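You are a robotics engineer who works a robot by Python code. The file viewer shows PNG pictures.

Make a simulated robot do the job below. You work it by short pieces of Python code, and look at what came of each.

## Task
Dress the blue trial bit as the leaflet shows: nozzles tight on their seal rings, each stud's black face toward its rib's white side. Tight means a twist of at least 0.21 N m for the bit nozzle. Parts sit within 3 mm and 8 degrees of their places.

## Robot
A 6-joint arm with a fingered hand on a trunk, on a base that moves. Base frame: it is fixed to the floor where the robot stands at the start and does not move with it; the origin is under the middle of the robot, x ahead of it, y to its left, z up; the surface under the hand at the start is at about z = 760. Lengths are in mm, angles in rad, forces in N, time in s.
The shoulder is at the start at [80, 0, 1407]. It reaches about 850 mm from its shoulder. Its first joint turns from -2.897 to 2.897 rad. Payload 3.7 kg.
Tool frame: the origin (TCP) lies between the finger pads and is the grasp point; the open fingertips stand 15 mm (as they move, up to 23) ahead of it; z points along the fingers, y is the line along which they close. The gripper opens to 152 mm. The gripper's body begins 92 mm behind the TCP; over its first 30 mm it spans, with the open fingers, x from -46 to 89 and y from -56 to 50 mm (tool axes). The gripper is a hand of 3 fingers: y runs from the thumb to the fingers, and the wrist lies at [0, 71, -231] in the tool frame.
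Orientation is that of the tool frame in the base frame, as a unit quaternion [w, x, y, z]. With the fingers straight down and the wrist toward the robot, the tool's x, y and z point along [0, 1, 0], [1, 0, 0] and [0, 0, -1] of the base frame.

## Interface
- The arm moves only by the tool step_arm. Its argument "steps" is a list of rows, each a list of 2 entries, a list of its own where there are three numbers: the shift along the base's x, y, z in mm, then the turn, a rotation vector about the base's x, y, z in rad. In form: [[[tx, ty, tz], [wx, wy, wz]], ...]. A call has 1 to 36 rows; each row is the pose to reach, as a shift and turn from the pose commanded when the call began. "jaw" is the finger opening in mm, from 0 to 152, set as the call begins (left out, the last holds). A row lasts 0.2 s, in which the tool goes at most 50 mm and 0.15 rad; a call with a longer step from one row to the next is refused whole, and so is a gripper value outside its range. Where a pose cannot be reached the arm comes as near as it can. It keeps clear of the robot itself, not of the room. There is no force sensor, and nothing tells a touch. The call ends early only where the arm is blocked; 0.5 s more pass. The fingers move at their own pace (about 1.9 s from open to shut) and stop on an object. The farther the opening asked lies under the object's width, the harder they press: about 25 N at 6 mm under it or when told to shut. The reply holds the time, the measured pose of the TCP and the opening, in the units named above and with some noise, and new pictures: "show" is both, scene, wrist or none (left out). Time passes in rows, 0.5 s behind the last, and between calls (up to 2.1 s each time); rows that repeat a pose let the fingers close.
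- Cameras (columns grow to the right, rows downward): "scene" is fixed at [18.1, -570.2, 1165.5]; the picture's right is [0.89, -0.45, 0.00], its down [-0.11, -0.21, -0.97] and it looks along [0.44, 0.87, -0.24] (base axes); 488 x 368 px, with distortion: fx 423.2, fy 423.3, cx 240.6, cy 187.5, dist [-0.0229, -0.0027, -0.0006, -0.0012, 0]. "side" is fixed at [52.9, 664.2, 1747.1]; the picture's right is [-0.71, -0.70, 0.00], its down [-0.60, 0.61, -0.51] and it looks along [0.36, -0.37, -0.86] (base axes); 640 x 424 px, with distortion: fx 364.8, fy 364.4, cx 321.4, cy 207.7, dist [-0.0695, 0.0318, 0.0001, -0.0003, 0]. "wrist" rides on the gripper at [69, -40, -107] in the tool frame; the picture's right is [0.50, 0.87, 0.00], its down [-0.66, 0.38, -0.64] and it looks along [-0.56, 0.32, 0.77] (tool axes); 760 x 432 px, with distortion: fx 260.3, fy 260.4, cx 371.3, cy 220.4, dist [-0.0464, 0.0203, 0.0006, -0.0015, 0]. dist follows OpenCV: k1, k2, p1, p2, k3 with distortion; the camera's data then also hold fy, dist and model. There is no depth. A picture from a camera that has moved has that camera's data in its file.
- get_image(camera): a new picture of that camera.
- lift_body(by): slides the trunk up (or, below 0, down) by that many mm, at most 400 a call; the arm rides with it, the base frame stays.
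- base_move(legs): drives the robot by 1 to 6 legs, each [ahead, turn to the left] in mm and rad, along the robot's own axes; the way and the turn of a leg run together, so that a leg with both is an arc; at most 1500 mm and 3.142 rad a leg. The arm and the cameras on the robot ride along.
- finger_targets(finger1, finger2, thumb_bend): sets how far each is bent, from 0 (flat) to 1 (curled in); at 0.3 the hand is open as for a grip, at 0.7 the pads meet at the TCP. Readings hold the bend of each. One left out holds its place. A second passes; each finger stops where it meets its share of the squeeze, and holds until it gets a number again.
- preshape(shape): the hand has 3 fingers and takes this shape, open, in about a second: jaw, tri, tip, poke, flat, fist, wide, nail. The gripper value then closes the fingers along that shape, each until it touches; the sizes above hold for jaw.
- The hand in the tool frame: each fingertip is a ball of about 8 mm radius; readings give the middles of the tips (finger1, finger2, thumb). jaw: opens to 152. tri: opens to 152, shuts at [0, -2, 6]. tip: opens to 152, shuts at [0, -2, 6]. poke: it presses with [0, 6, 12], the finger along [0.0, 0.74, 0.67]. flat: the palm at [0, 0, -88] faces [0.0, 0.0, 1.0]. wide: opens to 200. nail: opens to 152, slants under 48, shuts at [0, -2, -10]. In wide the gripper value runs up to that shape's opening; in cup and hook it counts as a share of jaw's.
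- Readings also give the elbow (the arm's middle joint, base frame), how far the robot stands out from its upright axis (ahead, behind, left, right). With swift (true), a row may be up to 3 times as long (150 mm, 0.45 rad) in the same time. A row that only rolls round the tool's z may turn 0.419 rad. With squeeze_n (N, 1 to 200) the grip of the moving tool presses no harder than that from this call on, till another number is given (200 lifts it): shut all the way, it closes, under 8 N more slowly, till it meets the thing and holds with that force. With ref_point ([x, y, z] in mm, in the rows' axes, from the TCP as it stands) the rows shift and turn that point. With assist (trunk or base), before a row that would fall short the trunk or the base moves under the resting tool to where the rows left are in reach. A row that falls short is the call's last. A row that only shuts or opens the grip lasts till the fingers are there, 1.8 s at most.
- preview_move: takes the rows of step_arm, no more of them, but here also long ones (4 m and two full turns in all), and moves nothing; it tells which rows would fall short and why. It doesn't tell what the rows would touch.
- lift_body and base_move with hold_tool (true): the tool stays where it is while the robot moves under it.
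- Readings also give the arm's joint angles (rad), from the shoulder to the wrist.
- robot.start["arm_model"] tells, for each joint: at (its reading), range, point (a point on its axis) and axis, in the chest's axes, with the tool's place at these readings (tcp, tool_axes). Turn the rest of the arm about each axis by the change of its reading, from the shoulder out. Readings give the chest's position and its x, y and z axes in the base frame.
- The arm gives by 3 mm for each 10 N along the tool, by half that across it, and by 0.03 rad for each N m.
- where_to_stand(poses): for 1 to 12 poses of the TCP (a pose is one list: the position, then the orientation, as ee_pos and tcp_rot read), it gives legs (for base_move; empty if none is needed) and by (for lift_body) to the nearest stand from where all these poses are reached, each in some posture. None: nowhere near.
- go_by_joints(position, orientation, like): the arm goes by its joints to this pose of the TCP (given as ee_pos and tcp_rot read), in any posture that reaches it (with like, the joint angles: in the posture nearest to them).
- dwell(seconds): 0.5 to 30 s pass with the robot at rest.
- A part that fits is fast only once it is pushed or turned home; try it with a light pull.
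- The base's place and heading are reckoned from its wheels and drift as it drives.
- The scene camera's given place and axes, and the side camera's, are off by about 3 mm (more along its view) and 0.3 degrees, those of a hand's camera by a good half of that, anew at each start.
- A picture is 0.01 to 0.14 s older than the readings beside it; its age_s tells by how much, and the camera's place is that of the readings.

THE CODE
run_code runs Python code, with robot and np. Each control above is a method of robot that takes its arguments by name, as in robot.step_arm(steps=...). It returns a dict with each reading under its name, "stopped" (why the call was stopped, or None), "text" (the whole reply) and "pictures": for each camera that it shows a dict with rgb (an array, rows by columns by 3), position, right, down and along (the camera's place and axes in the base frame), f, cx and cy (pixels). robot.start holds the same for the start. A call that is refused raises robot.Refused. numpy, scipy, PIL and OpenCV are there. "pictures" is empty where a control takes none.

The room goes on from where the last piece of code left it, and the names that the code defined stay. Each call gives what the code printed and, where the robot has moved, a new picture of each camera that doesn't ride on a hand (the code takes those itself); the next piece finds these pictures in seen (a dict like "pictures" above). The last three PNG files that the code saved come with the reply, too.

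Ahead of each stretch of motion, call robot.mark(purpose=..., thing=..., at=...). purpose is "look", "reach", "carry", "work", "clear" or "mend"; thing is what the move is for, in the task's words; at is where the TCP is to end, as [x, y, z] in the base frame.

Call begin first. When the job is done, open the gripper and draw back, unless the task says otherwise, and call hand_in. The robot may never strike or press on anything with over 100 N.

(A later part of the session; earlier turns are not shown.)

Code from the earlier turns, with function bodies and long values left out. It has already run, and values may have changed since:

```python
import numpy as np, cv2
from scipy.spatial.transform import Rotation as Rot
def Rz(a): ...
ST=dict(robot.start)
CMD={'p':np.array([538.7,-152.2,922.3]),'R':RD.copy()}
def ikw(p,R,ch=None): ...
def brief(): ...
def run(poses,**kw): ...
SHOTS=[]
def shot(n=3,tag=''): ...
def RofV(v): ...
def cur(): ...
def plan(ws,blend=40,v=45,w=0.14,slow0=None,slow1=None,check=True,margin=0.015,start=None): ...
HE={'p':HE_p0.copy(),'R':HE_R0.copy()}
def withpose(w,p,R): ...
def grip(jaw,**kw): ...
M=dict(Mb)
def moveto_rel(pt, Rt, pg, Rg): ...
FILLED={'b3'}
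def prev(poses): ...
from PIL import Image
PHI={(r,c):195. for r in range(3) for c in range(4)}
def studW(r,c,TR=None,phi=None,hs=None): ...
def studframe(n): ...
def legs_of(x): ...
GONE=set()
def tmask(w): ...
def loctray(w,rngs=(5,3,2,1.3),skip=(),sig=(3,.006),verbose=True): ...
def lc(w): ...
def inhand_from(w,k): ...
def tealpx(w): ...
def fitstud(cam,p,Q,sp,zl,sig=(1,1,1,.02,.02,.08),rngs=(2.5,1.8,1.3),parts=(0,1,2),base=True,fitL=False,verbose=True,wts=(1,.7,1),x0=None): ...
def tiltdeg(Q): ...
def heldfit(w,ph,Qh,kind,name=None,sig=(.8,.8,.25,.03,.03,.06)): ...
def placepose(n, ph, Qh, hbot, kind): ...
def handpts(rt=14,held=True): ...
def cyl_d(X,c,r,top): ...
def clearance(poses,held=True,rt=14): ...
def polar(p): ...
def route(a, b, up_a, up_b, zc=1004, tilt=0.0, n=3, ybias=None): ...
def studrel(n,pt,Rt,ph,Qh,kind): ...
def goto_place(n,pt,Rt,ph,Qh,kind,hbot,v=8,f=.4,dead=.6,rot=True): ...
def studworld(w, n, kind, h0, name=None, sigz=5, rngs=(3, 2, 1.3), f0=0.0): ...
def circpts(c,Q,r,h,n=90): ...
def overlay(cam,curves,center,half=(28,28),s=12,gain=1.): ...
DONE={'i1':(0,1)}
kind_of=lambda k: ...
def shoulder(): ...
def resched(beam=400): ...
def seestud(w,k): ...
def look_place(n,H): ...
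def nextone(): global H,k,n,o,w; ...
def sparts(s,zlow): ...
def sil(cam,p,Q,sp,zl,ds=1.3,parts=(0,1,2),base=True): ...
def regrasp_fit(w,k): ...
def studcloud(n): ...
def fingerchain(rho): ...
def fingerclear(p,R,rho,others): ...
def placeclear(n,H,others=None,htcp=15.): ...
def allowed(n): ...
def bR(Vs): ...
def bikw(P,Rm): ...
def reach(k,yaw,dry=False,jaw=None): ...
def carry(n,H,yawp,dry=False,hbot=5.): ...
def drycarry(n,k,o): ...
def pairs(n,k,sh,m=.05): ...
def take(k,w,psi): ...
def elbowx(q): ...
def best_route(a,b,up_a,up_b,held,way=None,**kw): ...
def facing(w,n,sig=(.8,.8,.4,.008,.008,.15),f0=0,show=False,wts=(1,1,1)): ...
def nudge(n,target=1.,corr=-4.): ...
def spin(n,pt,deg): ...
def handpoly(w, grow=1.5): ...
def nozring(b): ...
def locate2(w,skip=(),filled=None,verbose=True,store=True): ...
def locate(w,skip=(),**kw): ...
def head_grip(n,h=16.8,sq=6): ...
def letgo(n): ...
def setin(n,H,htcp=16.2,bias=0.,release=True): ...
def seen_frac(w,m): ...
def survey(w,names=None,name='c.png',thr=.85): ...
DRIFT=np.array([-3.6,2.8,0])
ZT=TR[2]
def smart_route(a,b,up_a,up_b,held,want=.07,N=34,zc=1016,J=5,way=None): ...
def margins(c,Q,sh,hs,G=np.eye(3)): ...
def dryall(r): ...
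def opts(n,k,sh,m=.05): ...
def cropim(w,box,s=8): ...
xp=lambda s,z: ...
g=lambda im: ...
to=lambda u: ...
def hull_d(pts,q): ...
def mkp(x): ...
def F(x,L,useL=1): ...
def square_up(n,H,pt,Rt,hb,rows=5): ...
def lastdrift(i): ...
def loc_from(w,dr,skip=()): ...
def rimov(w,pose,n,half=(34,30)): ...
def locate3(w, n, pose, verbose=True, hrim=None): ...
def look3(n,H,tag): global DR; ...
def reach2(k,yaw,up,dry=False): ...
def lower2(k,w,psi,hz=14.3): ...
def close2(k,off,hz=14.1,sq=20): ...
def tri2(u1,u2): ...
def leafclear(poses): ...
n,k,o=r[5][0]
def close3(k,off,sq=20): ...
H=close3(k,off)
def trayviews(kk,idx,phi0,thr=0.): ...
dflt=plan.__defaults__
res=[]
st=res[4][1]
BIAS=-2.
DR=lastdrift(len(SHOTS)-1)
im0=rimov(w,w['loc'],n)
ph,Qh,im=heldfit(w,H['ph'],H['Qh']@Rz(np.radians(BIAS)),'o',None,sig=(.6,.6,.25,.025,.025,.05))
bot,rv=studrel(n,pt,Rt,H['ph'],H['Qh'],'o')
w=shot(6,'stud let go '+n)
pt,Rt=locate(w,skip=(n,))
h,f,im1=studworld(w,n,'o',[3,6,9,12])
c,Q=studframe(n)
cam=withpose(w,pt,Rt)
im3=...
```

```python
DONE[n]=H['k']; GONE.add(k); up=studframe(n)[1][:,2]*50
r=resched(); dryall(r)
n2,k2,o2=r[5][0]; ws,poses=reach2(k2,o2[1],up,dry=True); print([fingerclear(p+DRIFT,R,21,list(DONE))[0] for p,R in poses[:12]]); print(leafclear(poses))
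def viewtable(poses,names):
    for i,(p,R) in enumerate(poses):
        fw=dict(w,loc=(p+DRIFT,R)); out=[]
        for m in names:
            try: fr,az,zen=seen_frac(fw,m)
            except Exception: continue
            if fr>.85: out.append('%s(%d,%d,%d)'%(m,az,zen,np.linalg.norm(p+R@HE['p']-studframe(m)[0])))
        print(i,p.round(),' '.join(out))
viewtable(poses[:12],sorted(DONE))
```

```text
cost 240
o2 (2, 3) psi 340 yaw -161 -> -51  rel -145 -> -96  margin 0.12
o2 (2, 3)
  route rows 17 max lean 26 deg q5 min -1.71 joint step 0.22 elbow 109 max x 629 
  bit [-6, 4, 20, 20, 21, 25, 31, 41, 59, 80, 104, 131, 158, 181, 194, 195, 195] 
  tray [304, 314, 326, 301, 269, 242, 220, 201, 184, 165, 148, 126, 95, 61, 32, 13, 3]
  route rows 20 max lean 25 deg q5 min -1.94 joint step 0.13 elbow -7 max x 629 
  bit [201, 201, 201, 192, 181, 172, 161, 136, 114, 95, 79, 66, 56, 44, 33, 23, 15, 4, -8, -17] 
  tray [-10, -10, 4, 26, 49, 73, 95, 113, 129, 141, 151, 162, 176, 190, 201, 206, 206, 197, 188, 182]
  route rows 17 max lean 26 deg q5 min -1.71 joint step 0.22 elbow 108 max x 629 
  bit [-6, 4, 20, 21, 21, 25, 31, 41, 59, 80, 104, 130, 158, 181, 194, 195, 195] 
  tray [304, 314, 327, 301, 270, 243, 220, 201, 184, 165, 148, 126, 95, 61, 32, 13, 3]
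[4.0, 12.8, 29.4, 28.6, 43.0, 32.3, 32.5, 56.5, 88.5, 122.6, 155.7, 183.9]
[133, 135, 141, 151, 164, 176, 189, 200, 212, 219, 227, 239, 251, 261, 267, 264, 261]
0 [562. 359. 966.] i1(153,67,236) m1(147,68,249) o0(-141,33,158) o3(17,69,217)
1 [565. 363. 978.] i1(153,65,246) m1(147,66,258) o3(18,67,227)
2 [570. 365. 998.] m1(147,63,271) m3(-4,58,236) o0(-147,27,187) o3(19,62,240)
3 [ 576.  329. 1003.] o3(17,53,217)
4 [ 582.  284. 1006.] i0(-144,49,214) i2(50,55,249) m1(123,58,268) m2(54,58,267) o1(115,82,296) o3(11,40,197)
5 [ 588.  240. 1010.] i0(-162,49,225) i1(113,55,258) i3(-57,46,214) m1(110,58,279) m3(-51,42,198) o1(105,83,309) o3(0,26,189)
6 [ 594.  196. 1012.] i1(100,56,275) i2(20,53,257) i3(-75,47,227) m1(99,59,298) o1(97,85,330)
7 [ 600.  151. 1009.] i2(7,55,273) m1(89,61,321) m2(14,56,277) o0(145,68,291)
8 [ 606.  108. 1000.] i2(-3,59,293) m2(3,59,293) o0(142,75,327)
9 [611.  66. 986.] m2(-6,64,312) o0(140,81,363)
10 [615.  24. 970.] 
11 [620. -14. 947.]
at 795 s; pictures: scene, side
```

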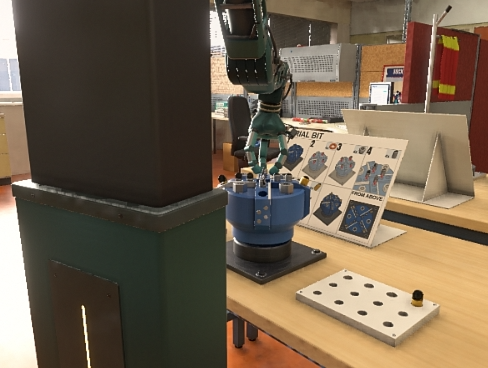

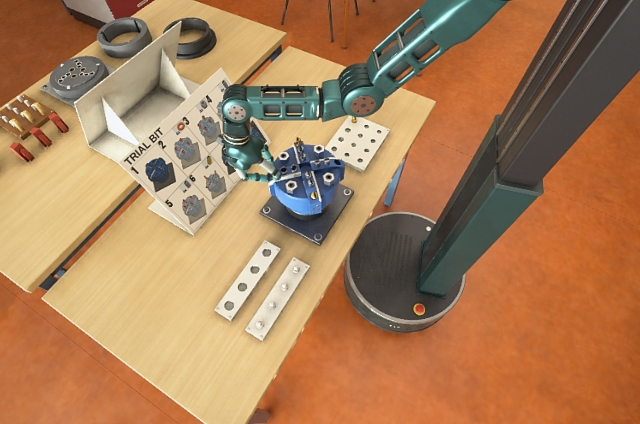

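```python
n,k,o=r[5][0]
robot.mark(purpose='reach',thing='gold stud',at=[float(x) for x in (np.r_[studW(*k)[0][:2],ZT+14.4]-DRIFT).round()])
run(poses[:6]); cur(); brief(); wv=shot(8,'on the way')
run(poses[6:]); CMD['yaw']=ws[-1][3]; brief(); w=shot(3,'over stud %s'%(k,)); loctray(w)
print('pos err',w['loc'][0]-np.r_[studW(*k)[0][:2],ZT]); assert np.hypot(*(w['loc'][0][:2]-studW(*k)[0][:2]))<7
w,off=lower2(k,w,o[0],hz=14.3)
locate(wv); survey(wv,name='c.png'); Image.fromarray(cropim(wv,(200,0,620,300),3)).save('b.png')
```

```text
t 797.2 p [ 587.1  236.9 1011.2] yaw -122.8 z [-0.218, -0.24, -0.946] d [-1.02 -3.28  1.68] w 26.9 q [-0.079, 0.325, 0.0, 1.714, 0.176, -1.703, 2.838] stop None chest [212.0, -32.1, 1477.3]
shot 260 on the way
t 800.5 p [628.5 -89.6 824.4] yaw -160.9 z [-0.001, -0.002, -1.0] d [-0.49 -1.29  1.3 ] w 26.9 q [0.946, 0.065, 0.0, 1.312, 0.576, -0.911, 2.15] stop None chest [212.7, -30.7, 1478.0]
shot 261 over stud (2, 3)
tray fit n 276 mad 0.18 inl 0.89 vs readings [-5.24  3.34 -1.41] [-0.1  0.8 -3.6]
pos err [-1.88 -0.69 46.86]
stud fit n [28 23 59] mad 0.23 shift [-0.02 -0.07 -0.  ] turn deg [ 0.  -0.1  2.8] 
  facing 221.8
t 801.9 p [631.1 -89.3 791.3] yaw -158.0 z [-0.005, 0.003, -1.0] d [ 0.63 -1.59  0.76] w 26.9 q [0.953, 0.12, 0.0, 1.11, 0.675, -0.829, 1.979] stop None chest [212.8, -30.7, 1478.0]
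shot 262 at stud (2, 3)
tray fit n 288 mad 0.19 inl 0.87 vs readings [-6.06  2.9  -0.74] [-0.6 -1.  -1.8]
  tcp over tray [-0.55  0.62 14.95] [[18.1, 12.0, 5.8], [-18.1, 11.2, 5.9], [0.6, -21.1, 5.6]]
stud fit n [43 34 68] mad 0.28 shift [-0.08 -0.06  0.  ] turn deg [-0.  -0.2 -5.1] 
  facing 216.7
fit n 55 mad 0.108 inl 0.96 vs readings [-3.18  2.12  2.  ] [-0.4 -0.6 -1.4]
  fit2 n 55 66 inl 0.96 0.92 moved [-1.22  0.02 -1.31] [-0.2  2.6 -1. ]
  i1 facing -1.7 [-0.25 -0.26  3.23] score 32/42 seen 1.00 from az 113 zen 55
  i3 facing 3.2 [-0.09  0.2   3.21] score 40/62 seen 0.87 from az -58 zen 46
  m1 facing -0.2 [ 0.09 -0.29  3.36] score 27/35 seen 1.00 from az 110 zen 58
  o1 facing -1.5 [ 0.09 -0.06  3.51] score 34/41 seen 1.00 from az 105 zen 84
  o3 facing -5.0 [-0.1  -0.42  3.26] score 104/134 seen 1.00 from az 2 zen 25
at 802 s; pictures: scene, side, a.png, c.png, b.png
```

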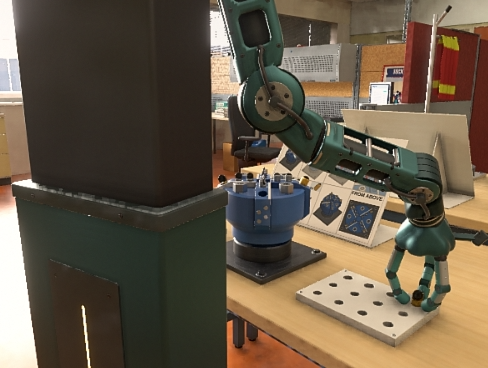

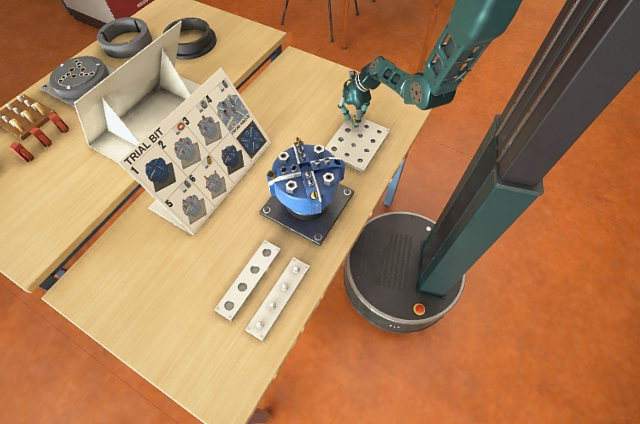

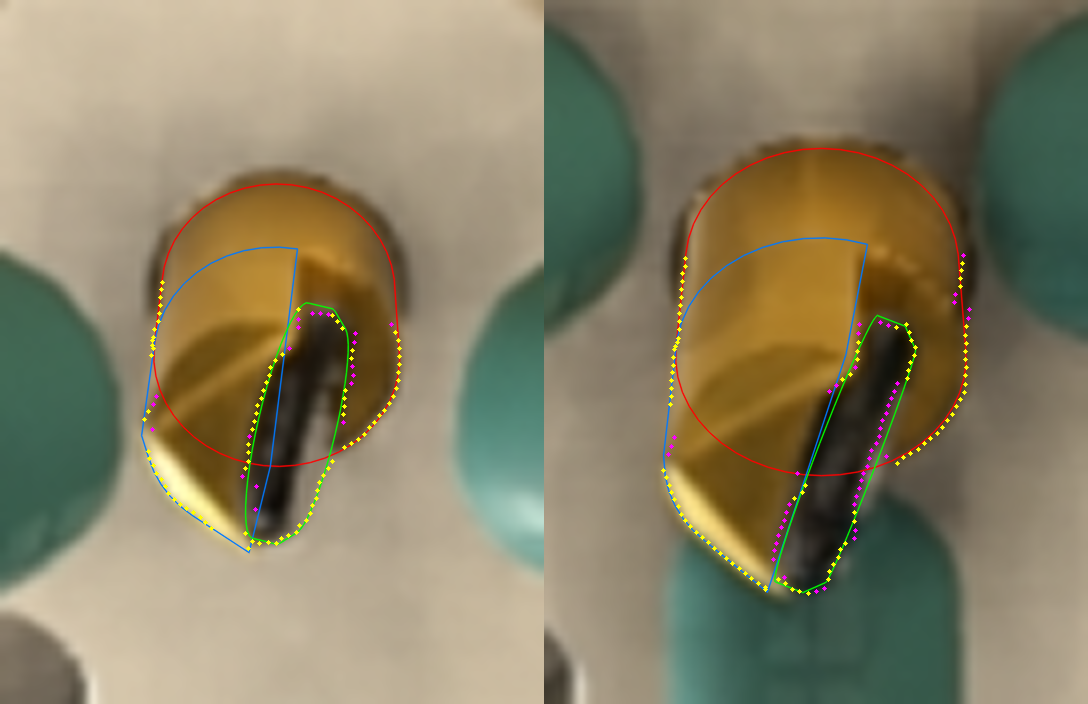

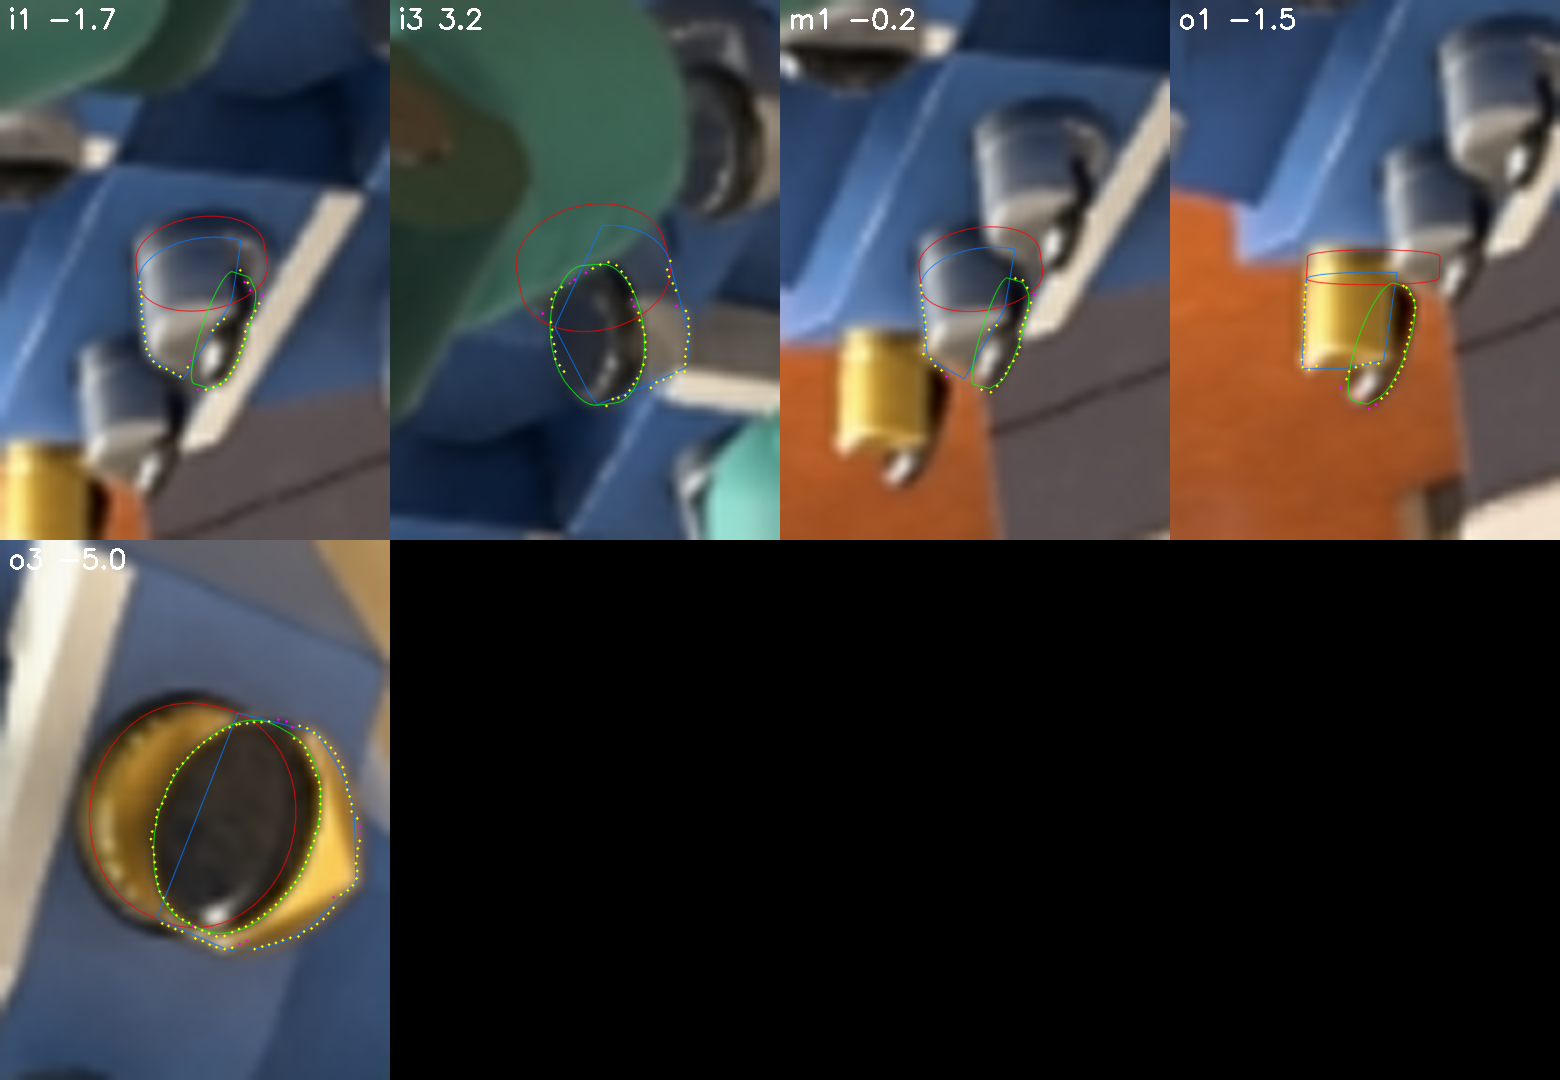

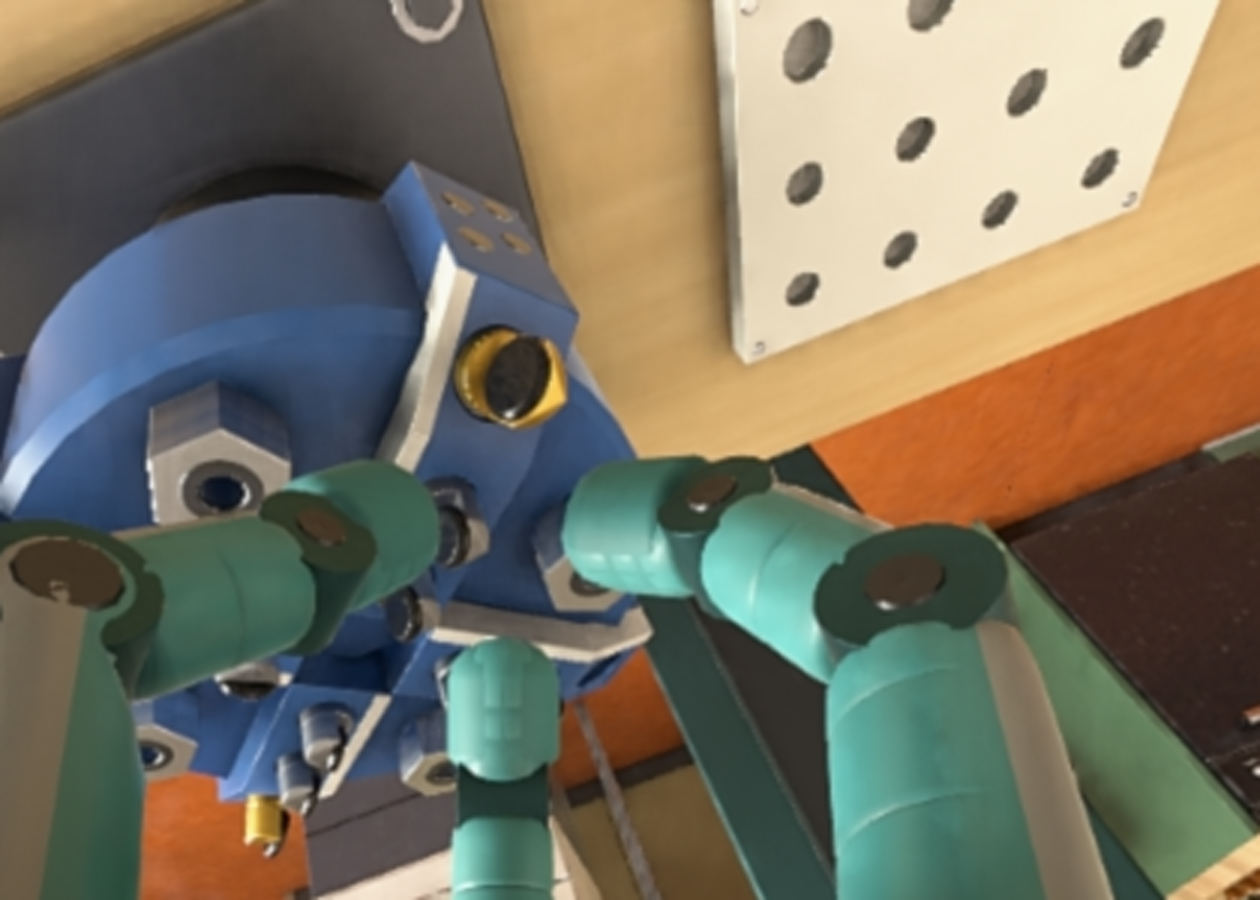

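```python
PHI[k]=219.1
H=close3(k,off); w0=SHOTS[-1]; p0,Q0=inhand_from(w0,k); print(p0,np.degrees(Rot.from_matrix(Q0.T@H['Qh']).as_rotvec()).round(1))
box=(340,150,402,236); Image.fromarray(np.hstack([g(cropim(SHOTS[-2],box,12)),g(cropim(w0,box,12))])).save('b.png')
H['Qh']=Q0.copy(); print(placeclear(n,H))
plan.__defaults__=(dflt[0],36,.11)+dflt[3:]
try: carry(n,H,o[2],dry=True,hbot=7.)
finally: plan.__defaults__=dflt
```

```text
t 803.0 p [630.7 -89.2 790.9] yaw -158.0 z [-0.005, 0.003, -1.0] d [ 0.23 -1.49  0.36] w 15.3 q [0.953, 0.12, 0.0, 1.11, 0.675, -0.829, 1.979] stop None chest [213.1, -30.7, 1478.0]
tips [[13.5, 7.0, 4.4], [-13.4, 8.1, 6.0], [0.3, -12.9, 4.9]] [0.67, 0.66, 0.67]
shot 263 gripped (2, 3)
tray fit n 199 mad 0.19 inl 0.93 vs readings [-5.97  2.75 -0.55] [-0.7 -1.4 -2.2]
  tcp over tray [-0.85  0.58 14.75]
stud fit n [ 0 31 70] mad 0.30 shift [ 0.76 -0.15  0.01] turn deg [ 0.1 -1.1 -0.5] 
  in hand [0.96 0.19 3.69] [-0.01 -0.01 -1.  ]
[ 0.87 -0.58  3.7 ] [ 0.1 -1.1 -0.5]
{14: (12.0, 12.3), 17: (11.4, 11.7), 18.5: (11.2, 11.5), 20: (11.1, 11.4)}
  route rows 24 max lean 25 deg q5 min -1.94 joint step 0.12 elbow -6 max x 630 
  bit [202, 202, 202, 195, 185, 177, 170, 160, 140, 122, 105, 90, 78, 68, 59, 52, 42, 33, 26, 20, 13, 3, -9, -16] 
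  tray [-11, -10, 0, 20, 37, 56, 74, 92, 108, 121, 132, 142, 150, 158, 168, 179, 191, 201, 207, 208, 205, 197, 187, 182]
every row is in reach {14: (12.0, 12.3), 17: (11.4, 11.7), 18.5: (11.2, 11.5), 20: (11.1, 11.4)}
at 803 s; pictures: scene, side, a.png, b.png
```

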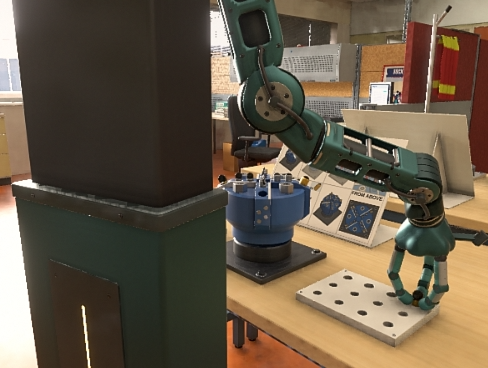

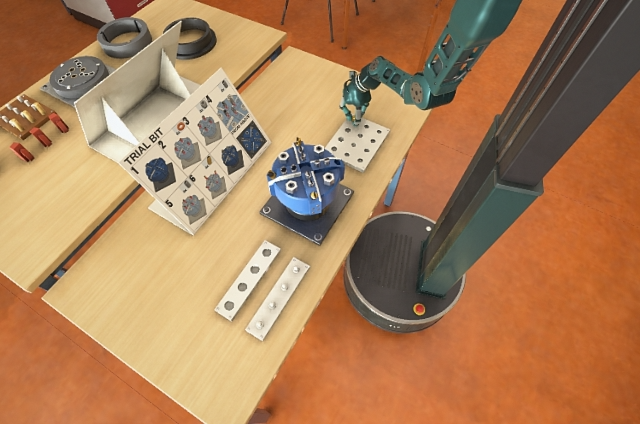

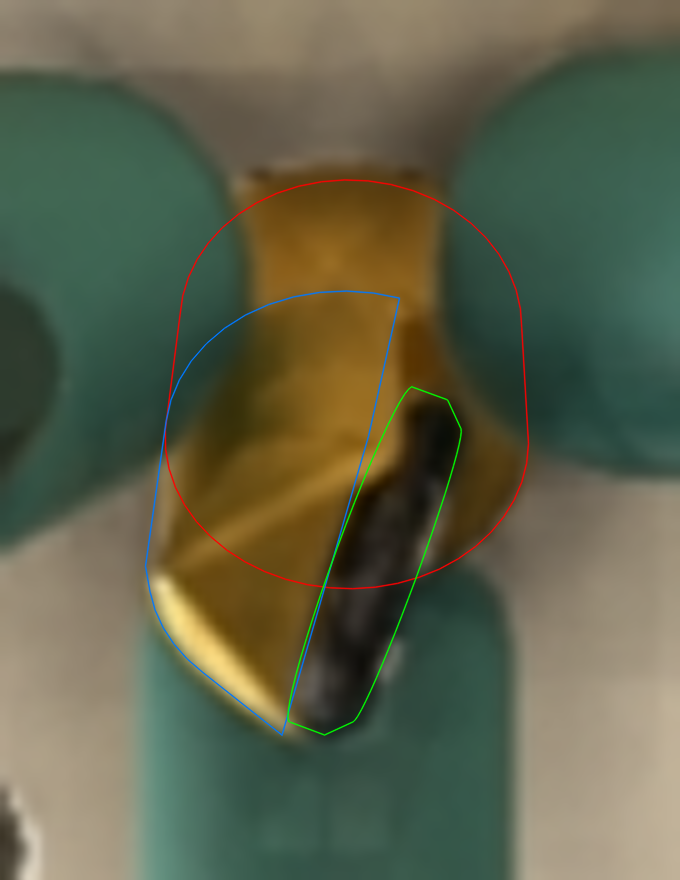

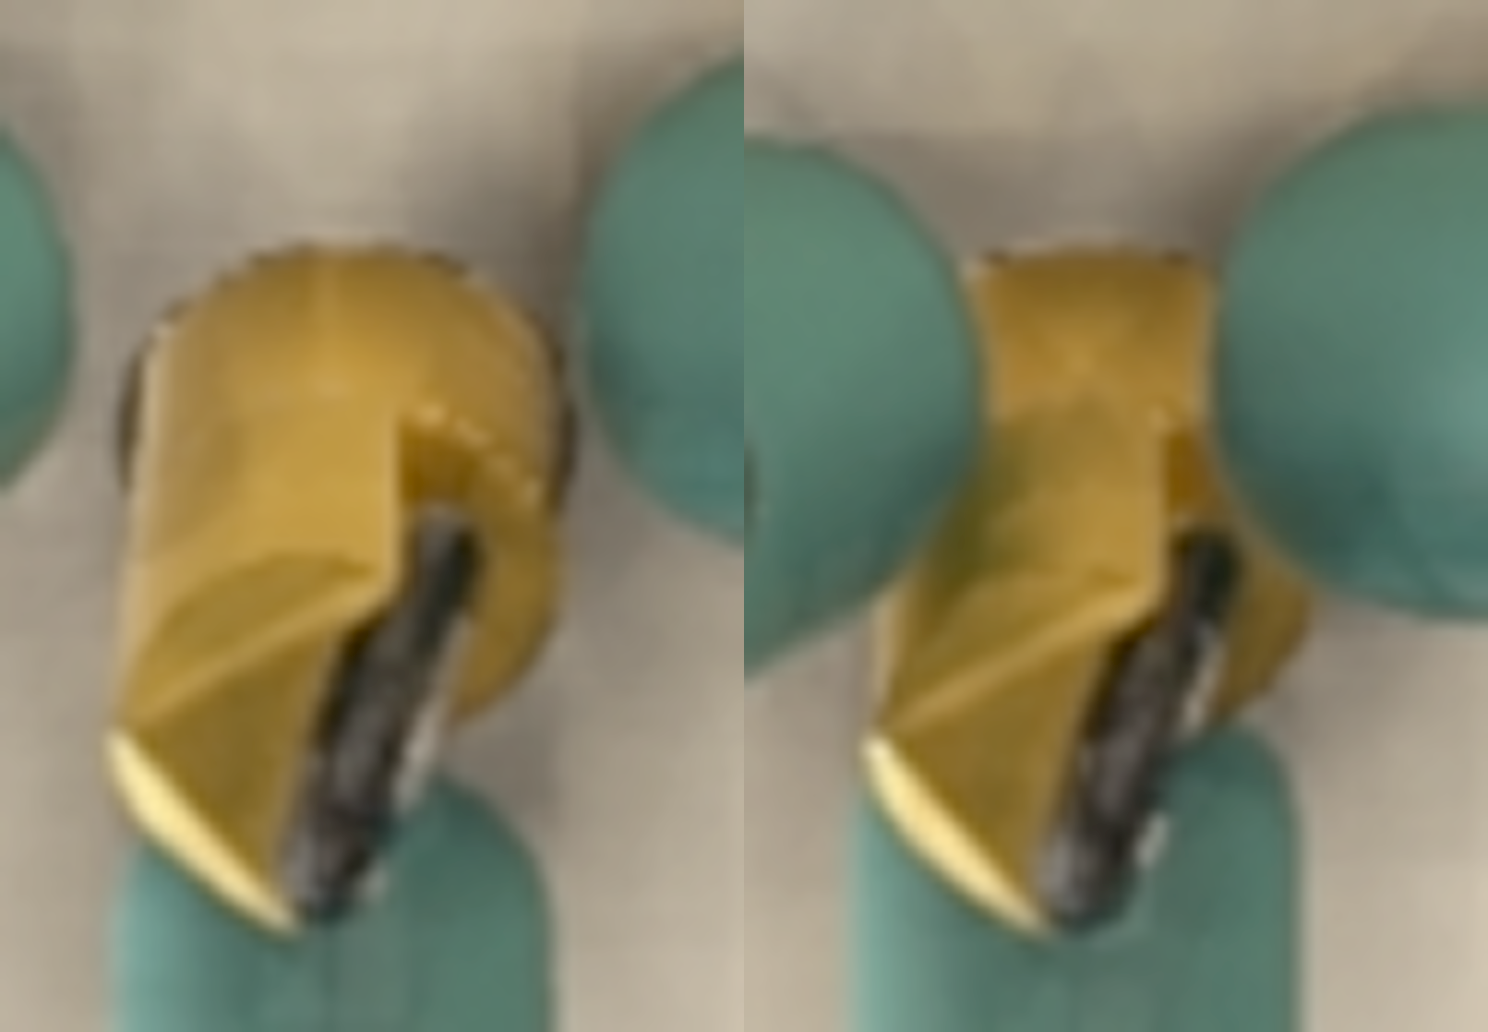

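```python
H['Qh']=Q0@Rz(np.radians(1.7)); Hg=dict(H)
plan.__defaults__=(dflt[0],36,.11)+dflt[3:]
try: w=carry(n,H,o[2],hbot=7.)
finally: plan.__defaults__=dflt
print(ST['fingertips'])
Image.fromarray(np.clip(w['rgb'],0,255).astype(np.uint8)).save('a.png')
Image.fromarray(np.hstack([g(cropim(w0,box,12)),g(cropim(w,box,12))])).save('c.png')
```

```text
route rows 23 max lean 25 deg q5 min -1.94 joint step 0.12 elbow -7 max x 630 
  bit [202, 202, 201, 194, 184, 175, 168, 155, 135, 116, 99, 85, 73, 64, 56, 47, 37, 29, 22, 14, 4, -9, -16] 
  tray [-11, -10, 2, 22, 40, 60, 79, 97, 112, 125, 136, 145, 154, 163, 174, 186, 197, 206, 208, 206, 197, 188, 183]
t 807.5 p [454.7 175.8 969. ] yaw -47.7 z [0.213, 0.354, -0.911] d [ 1.   -3.34  0.2 ] w 15.3 q [0.347, -0.365, 0.0, 2.162, 0.939, -1.827, 1.141] stop None chest [212.6, -30.5, 1478.0]
shot 264 stud over o2
fit n 55 mad 0.100 inl 0.98 vs readings [-3.72  2.46 -0.29] [ 0.3 -0.  -1.5]
  fit2 n 55 80 inl 1.00 0.95 moved [0.04 0.4  0.14] [-0.3  1.9 -3.2]
stud fit n [38 33 73] mad 0.26 shift [0.34 0.22 0.14] turn deg [1.7 0.5 0.2] 
  held: shoulder [1.28 0.43 3.55] bottom [ 1.81  0.05 22.24] axis [-0.03  0.02 -1.  ] psi -70.8
  stud end in hole frame [ 1.9  -0.6   8.25] tilt [1.2 0.5] facing off 0.4 tcp h 30.5
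[[12.6, 7.9, 5.3], [-12.7, 6.8, 6.3], [0.3, -12.9, 4.9]]
at 807 s; pictures: scene, side, b.png, a.png, c.png
```

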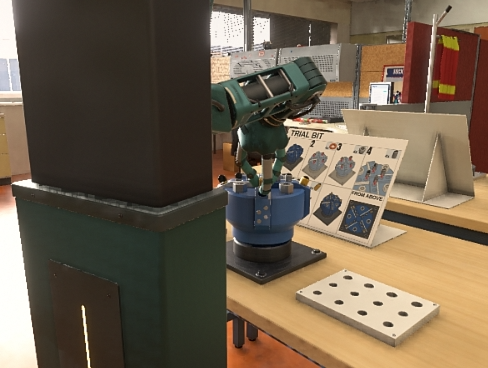

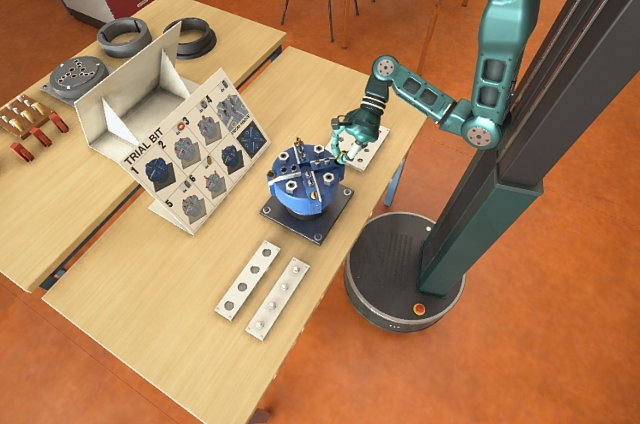

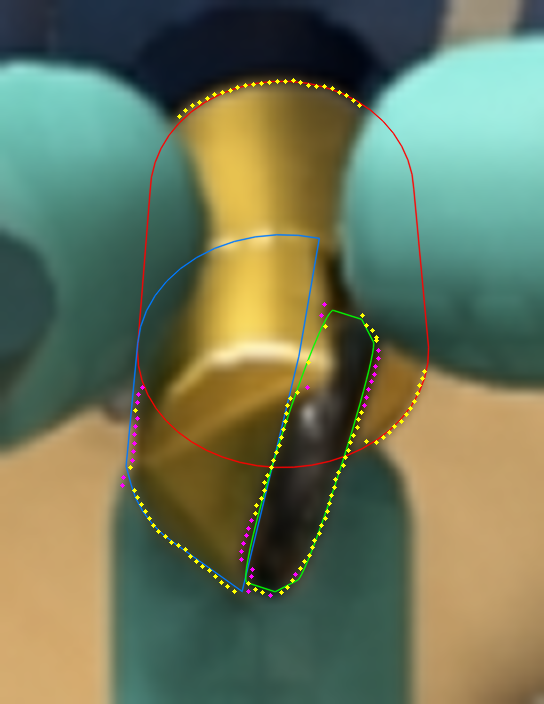

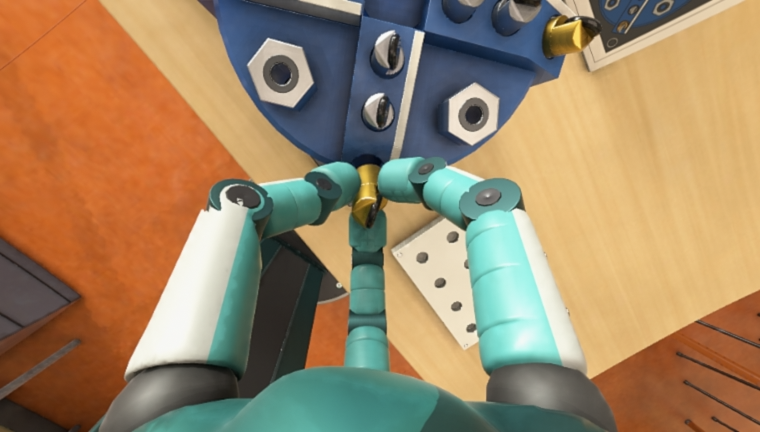

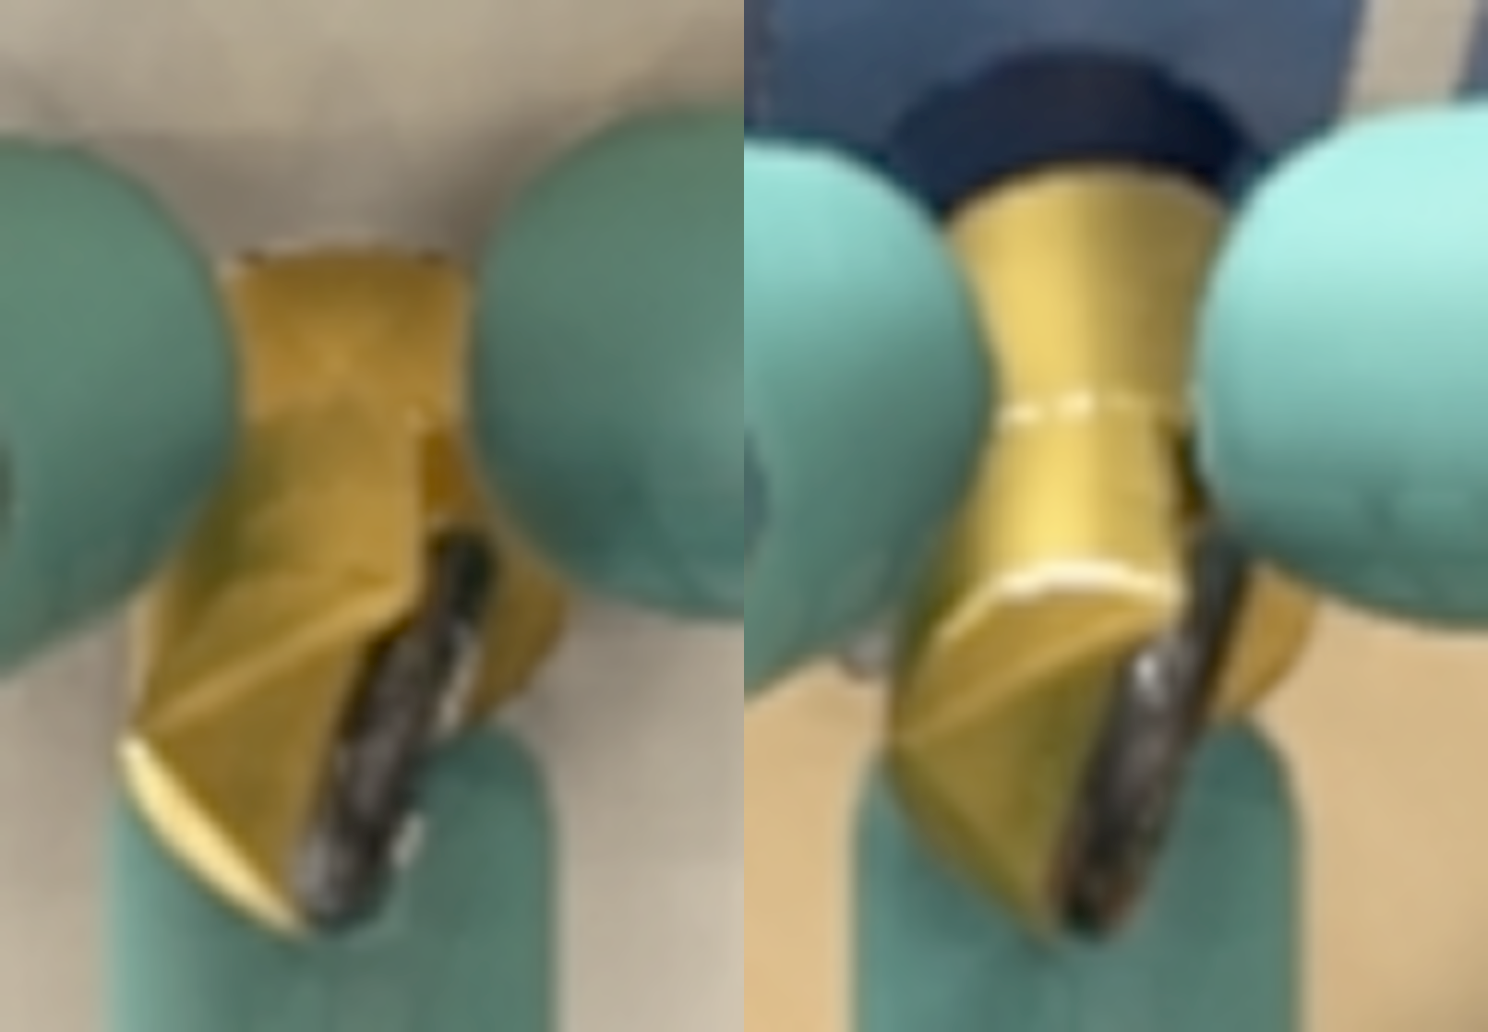

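```python
w['loc']=locate3(w,n,w['loc']); DR=lastdrift(len(SHOTS)-1); pt,Rt=w['loc']; bot,rv=studrel(n,pt,Rt,H['ph'],H['Qh'],'o')
survey(w,name='c.png')
H['Qh']=H['Qh']@Rz(np.radians(-.7))
ps=[]
for hb in (1.8,-3,-7.5):
    e=moveto_rel(pt,Rt,*placepose(n,H['ph'],H['Qh'],hb,'o')); ps.append((e[:3],RofV(e)))
print(prev(ps),elbowx(np.array([ikw(*x) for x in ps])))
assert prev(ps).startswith('every row')
im0=rimov(w,w['loc'],n)
robot.mark(purpose='carry',thing='gold stud',at=[float(x) for x in ps[-1][0].round()])
goto_place(n,pt,Rt,H['ph'],H['Qh'],'o',1.8,v=6,dead=.2)
w=look3(n,H,'mouth'); pt,Rt=w['loc']; bot,rv=studrel(n,pt,Rt,H['ph'],H['Qh'],'o')
ph,Qh,im=heldfit(w,H['ph'],H['Qh'],'o',None,sig=(.6,.6,.25,.025,.025,.05)); print(ST['fingertips'])
Image.fromarray(np.hstack([im0,rimov(w,w['loc'],n)])).save('a.png')
```

```text
fit3 [(55, 0.1), (80, 0.11), (25, 0.21), (200, 0.41)] vs readings [-3.69  2.75 -0.02] [ 0.8  3.3 -4.5]
  stud end in hole frame [ 1.91 -0.64  8.4 ] tilt [1.2 0.6] facing off 0.3 tcp h 30.7
  i2 facing -0.2 [0.11 0.07 3.38] score 63/107 seen 1.00 from az -106 zen 18
  m2 facing -2.0 [-0.12 -0.04  3.38] score 66/102 seen 1.00 from az -124 zen 9
  o3 facing -5.0 [-0.16 -0.44  3.43] score 88/113 seen 1.00 from az 116 zen 61
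every row is in reach [-4.15 -3.24 -2.31]
t 808.8 p [453.9 180.8 965.7] yaw -48.0 z [0.213, 0.338, -0.917] d [-0.01 -2.52  2.44] w 15.3 q [0.297, -0.361, 0.0, 2.15, 0.916, -1.787, 1.166] stop None chest [212.6, -30.5, 1478.0]
shot 265 mouth o2
  fit3 [(56, 0.1), (80, 0.11), (14, 0.61), (201, 0.43)] vs readings [-2.44  3.18 -0.69] [ 1.8  3.6 -0.7]
  stud end in hole frame [-0.79  0.9   2.02] tilt [0.3 0.2] facing off -0.2 tcp h 24.3
stud fit n [37 31 71] mad 0.28 shift [-0.05  0.03  0.08] turn deg [-0.  -0.1  0.4] 
  held: shoulder [1.29 0.38 3.48] bottom [ 1.82  0.02 22.16] axis [-0.03  0.02 -1.  ] psi -71.1
[[12.6, 7.9, 5.3], [-12.7, 6.8, 6.3], [0.3, -12.9, 4.9]]
at 809 s; pictures: scene, side, c.png, a.png
```

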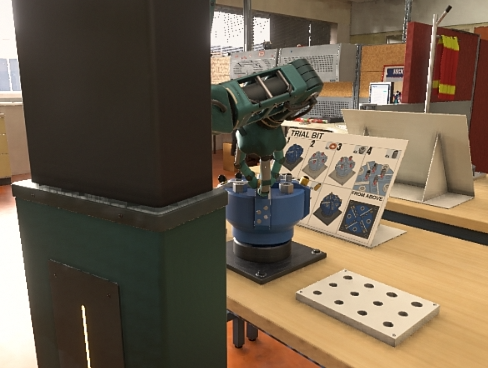

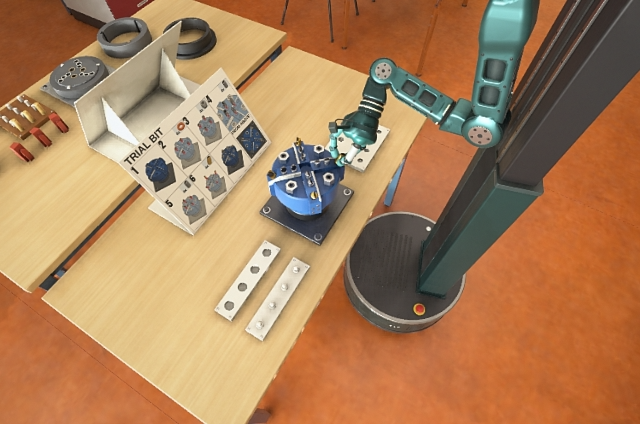

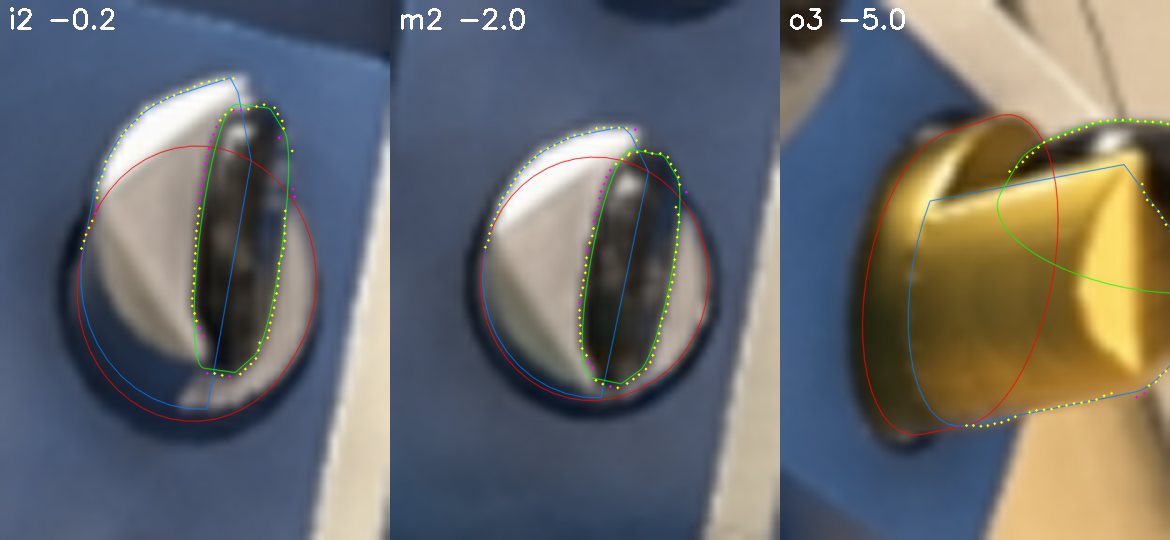

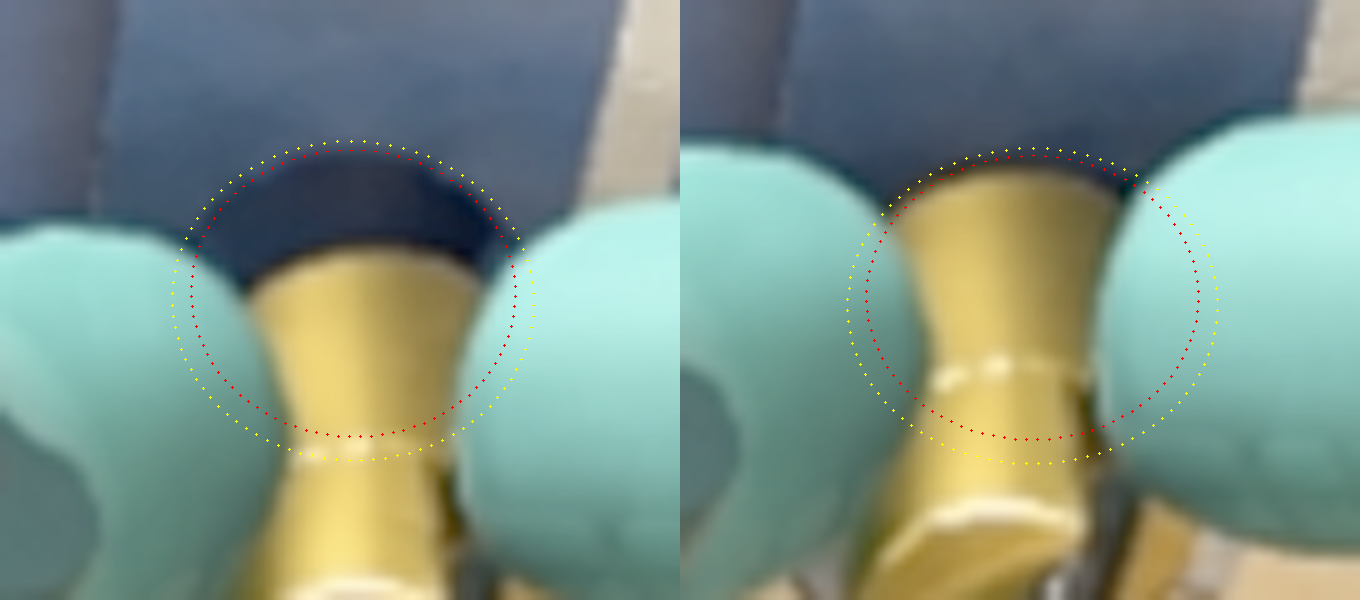

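```python
H['ph']=ph
goto_place(n,pt,Rt,H['ph'],H['Qh'],'o',-7.0,v=3.5,f=.15,dead=.15,rot=False)
w=shot(3,'stud in '+n); pt,Rt=locate(w,skip=(n,)); bot,rv=studrel(n,pt,Rt,H['ph'],H['Qh'],'o'); h,f,im1=studworld(w,n,'o',[bot[2]+18.7]); print(ST['fingertips'])
Image.fromarray(np.hstack([im1,cropim(w,(337,150,405,238),8)])).save('a.png')
```

```text
t 810.3 p [455.7 185.  956.7] yaw -48.0 z [0.213, 0.338, -0.917] d [-0.43 -0.61  2.03] w 15.3 q [0.288, -0.354, 0.0, 2.11, 0.909, -1.761, 1.147] stop None chest [212.8, -30.6, 1478.0]
shot 266 stud in o2
fit n 53 mad 0.083 inl 1.00 vs readings [-3.16  1.41  0.84] [ 0.   0.1 -0.3]
  fit2 n 51 80 inl 1.00 0.96 moved [ 1.23  1.44 -1.83] [-0.2  2.1 -2.3]
  stud end in hole frame [ 0.21 -0.07 -7.82] tilt [0.3 0.1] facing off -0.2 tcp h 14.4
  o2: shoulder 11.38 over the mouth, side [0.36 0.07] facing off -0.7 tilt [-0.1 -0.7] score 70/102
[[12.6, 7.9, 5.3], [-12.7, 6.8, 6.3], [0.3, -12.9, 4.9]]
at 810 s; pictures: scene, side, a.png
```

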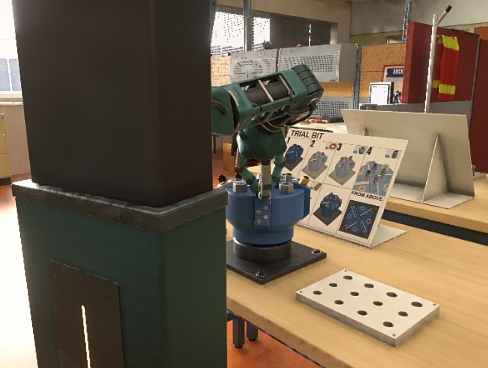

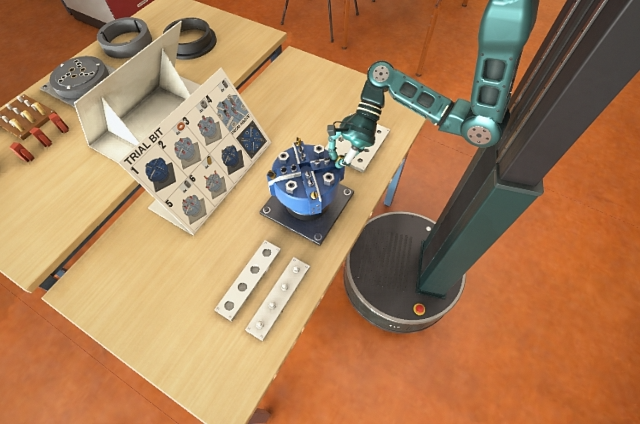

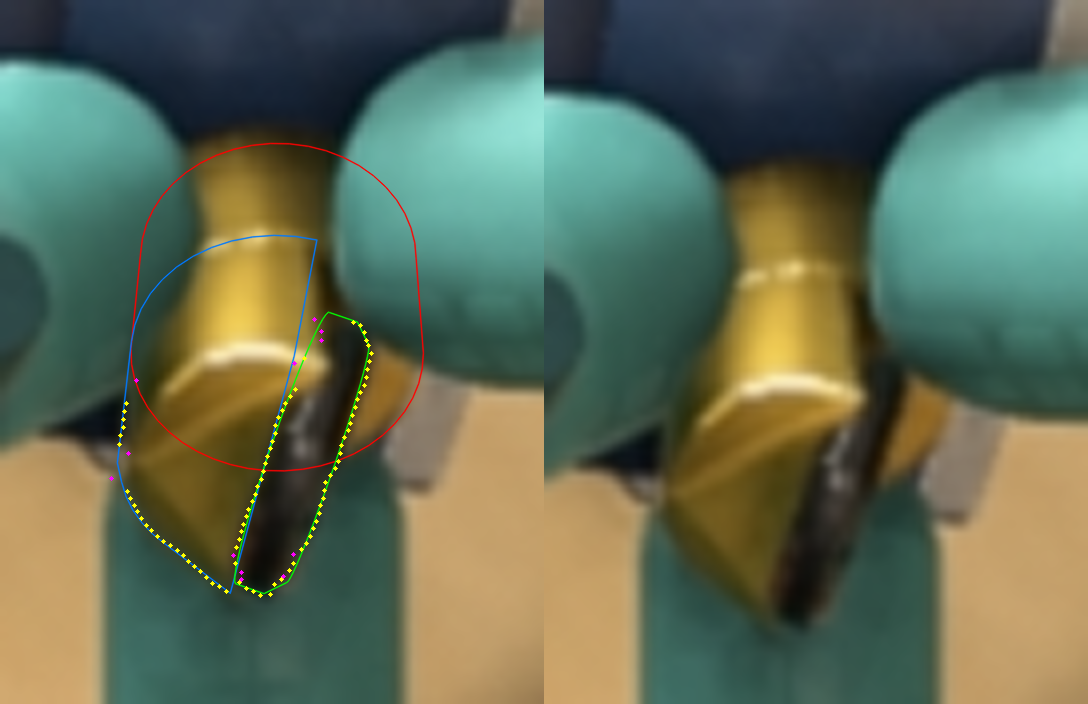

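```python
robot.mark(purpose='clear',thing='gold stud',at=[float(x) for x in CMD['p'].round()])
grip(27); FILLED.add(n)
w=shot(8,'stud let go '+n); pt,Rt=locate(w,skip=(n,)); h,f,im1=studworld(w,n,'o',[3,6,9,12]); print(facing(w,n)[:4],facing(w,n,f0=4)[:4],facing(w,n,f0=-4)[:4])
c,Q=studframe(n); cam=withpose(w,pt,Rt)
im3=overlay(cam,[(circpts(c,Q,M['rhog']+M['ch'],0),(255,255,0)),(circpts(c,Q,9.5,3.2),(0,255,0))],c,half=(34,44),s=8,gain=1.6)
Image.fromarray(np.hstack([im1,im3])).save('a.png'); Image.fromarray(cropim(w,(200,0,620,260),3)).save('b.png')
```

```text
t 811.8 p [455.6 184.9 957. ] yaw -48.0 z [0.213, 0.338, -0.917] d [-0.53 -0.71  2.33] w 26.8 q [0.288, -0.354, 0.0, 2.11, 0.911, -1.761, 1.145] stop None chest [212.6, -30.5, 1478.0]
tips [[18.6, 11.2, 5.5], [-18.7, 11.5, 5.9], [0.5, -21.0, 6.0]] [0.63, 0.63, 0.63]
shot 267 stud let go o2
fit n 53 mad 0.083 inl 0.96 vs readings [-3.6   1.01  1.59] [ 0.3 -0.  -0.6]
  fit2 n 55 60 inl 1.00 0.95 moved [ 1.72  1.85 -2.68] [ 0.3  1.4 -1.7]
  o2: shoulder 4.11 over the mouth, side [-0.08 -0.01] facing off -3.6 tilt [-0.1 -1.4] score 66/103
(np.float64(-3.296886820624943), array([-0.14, -0.62,  3.35]), 60.69314659561722, 104) (np.float64(-3.340616258923123), array([-0.13, -0.62,  3.35]), 61.14280493792364, 104) (np.float64(-3.5309914944144922), array([-0.15, -0.62,  3.33]), 60.95140229305867, 103)
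at 812 s; pictures: scene, side, a.png, b.png
```

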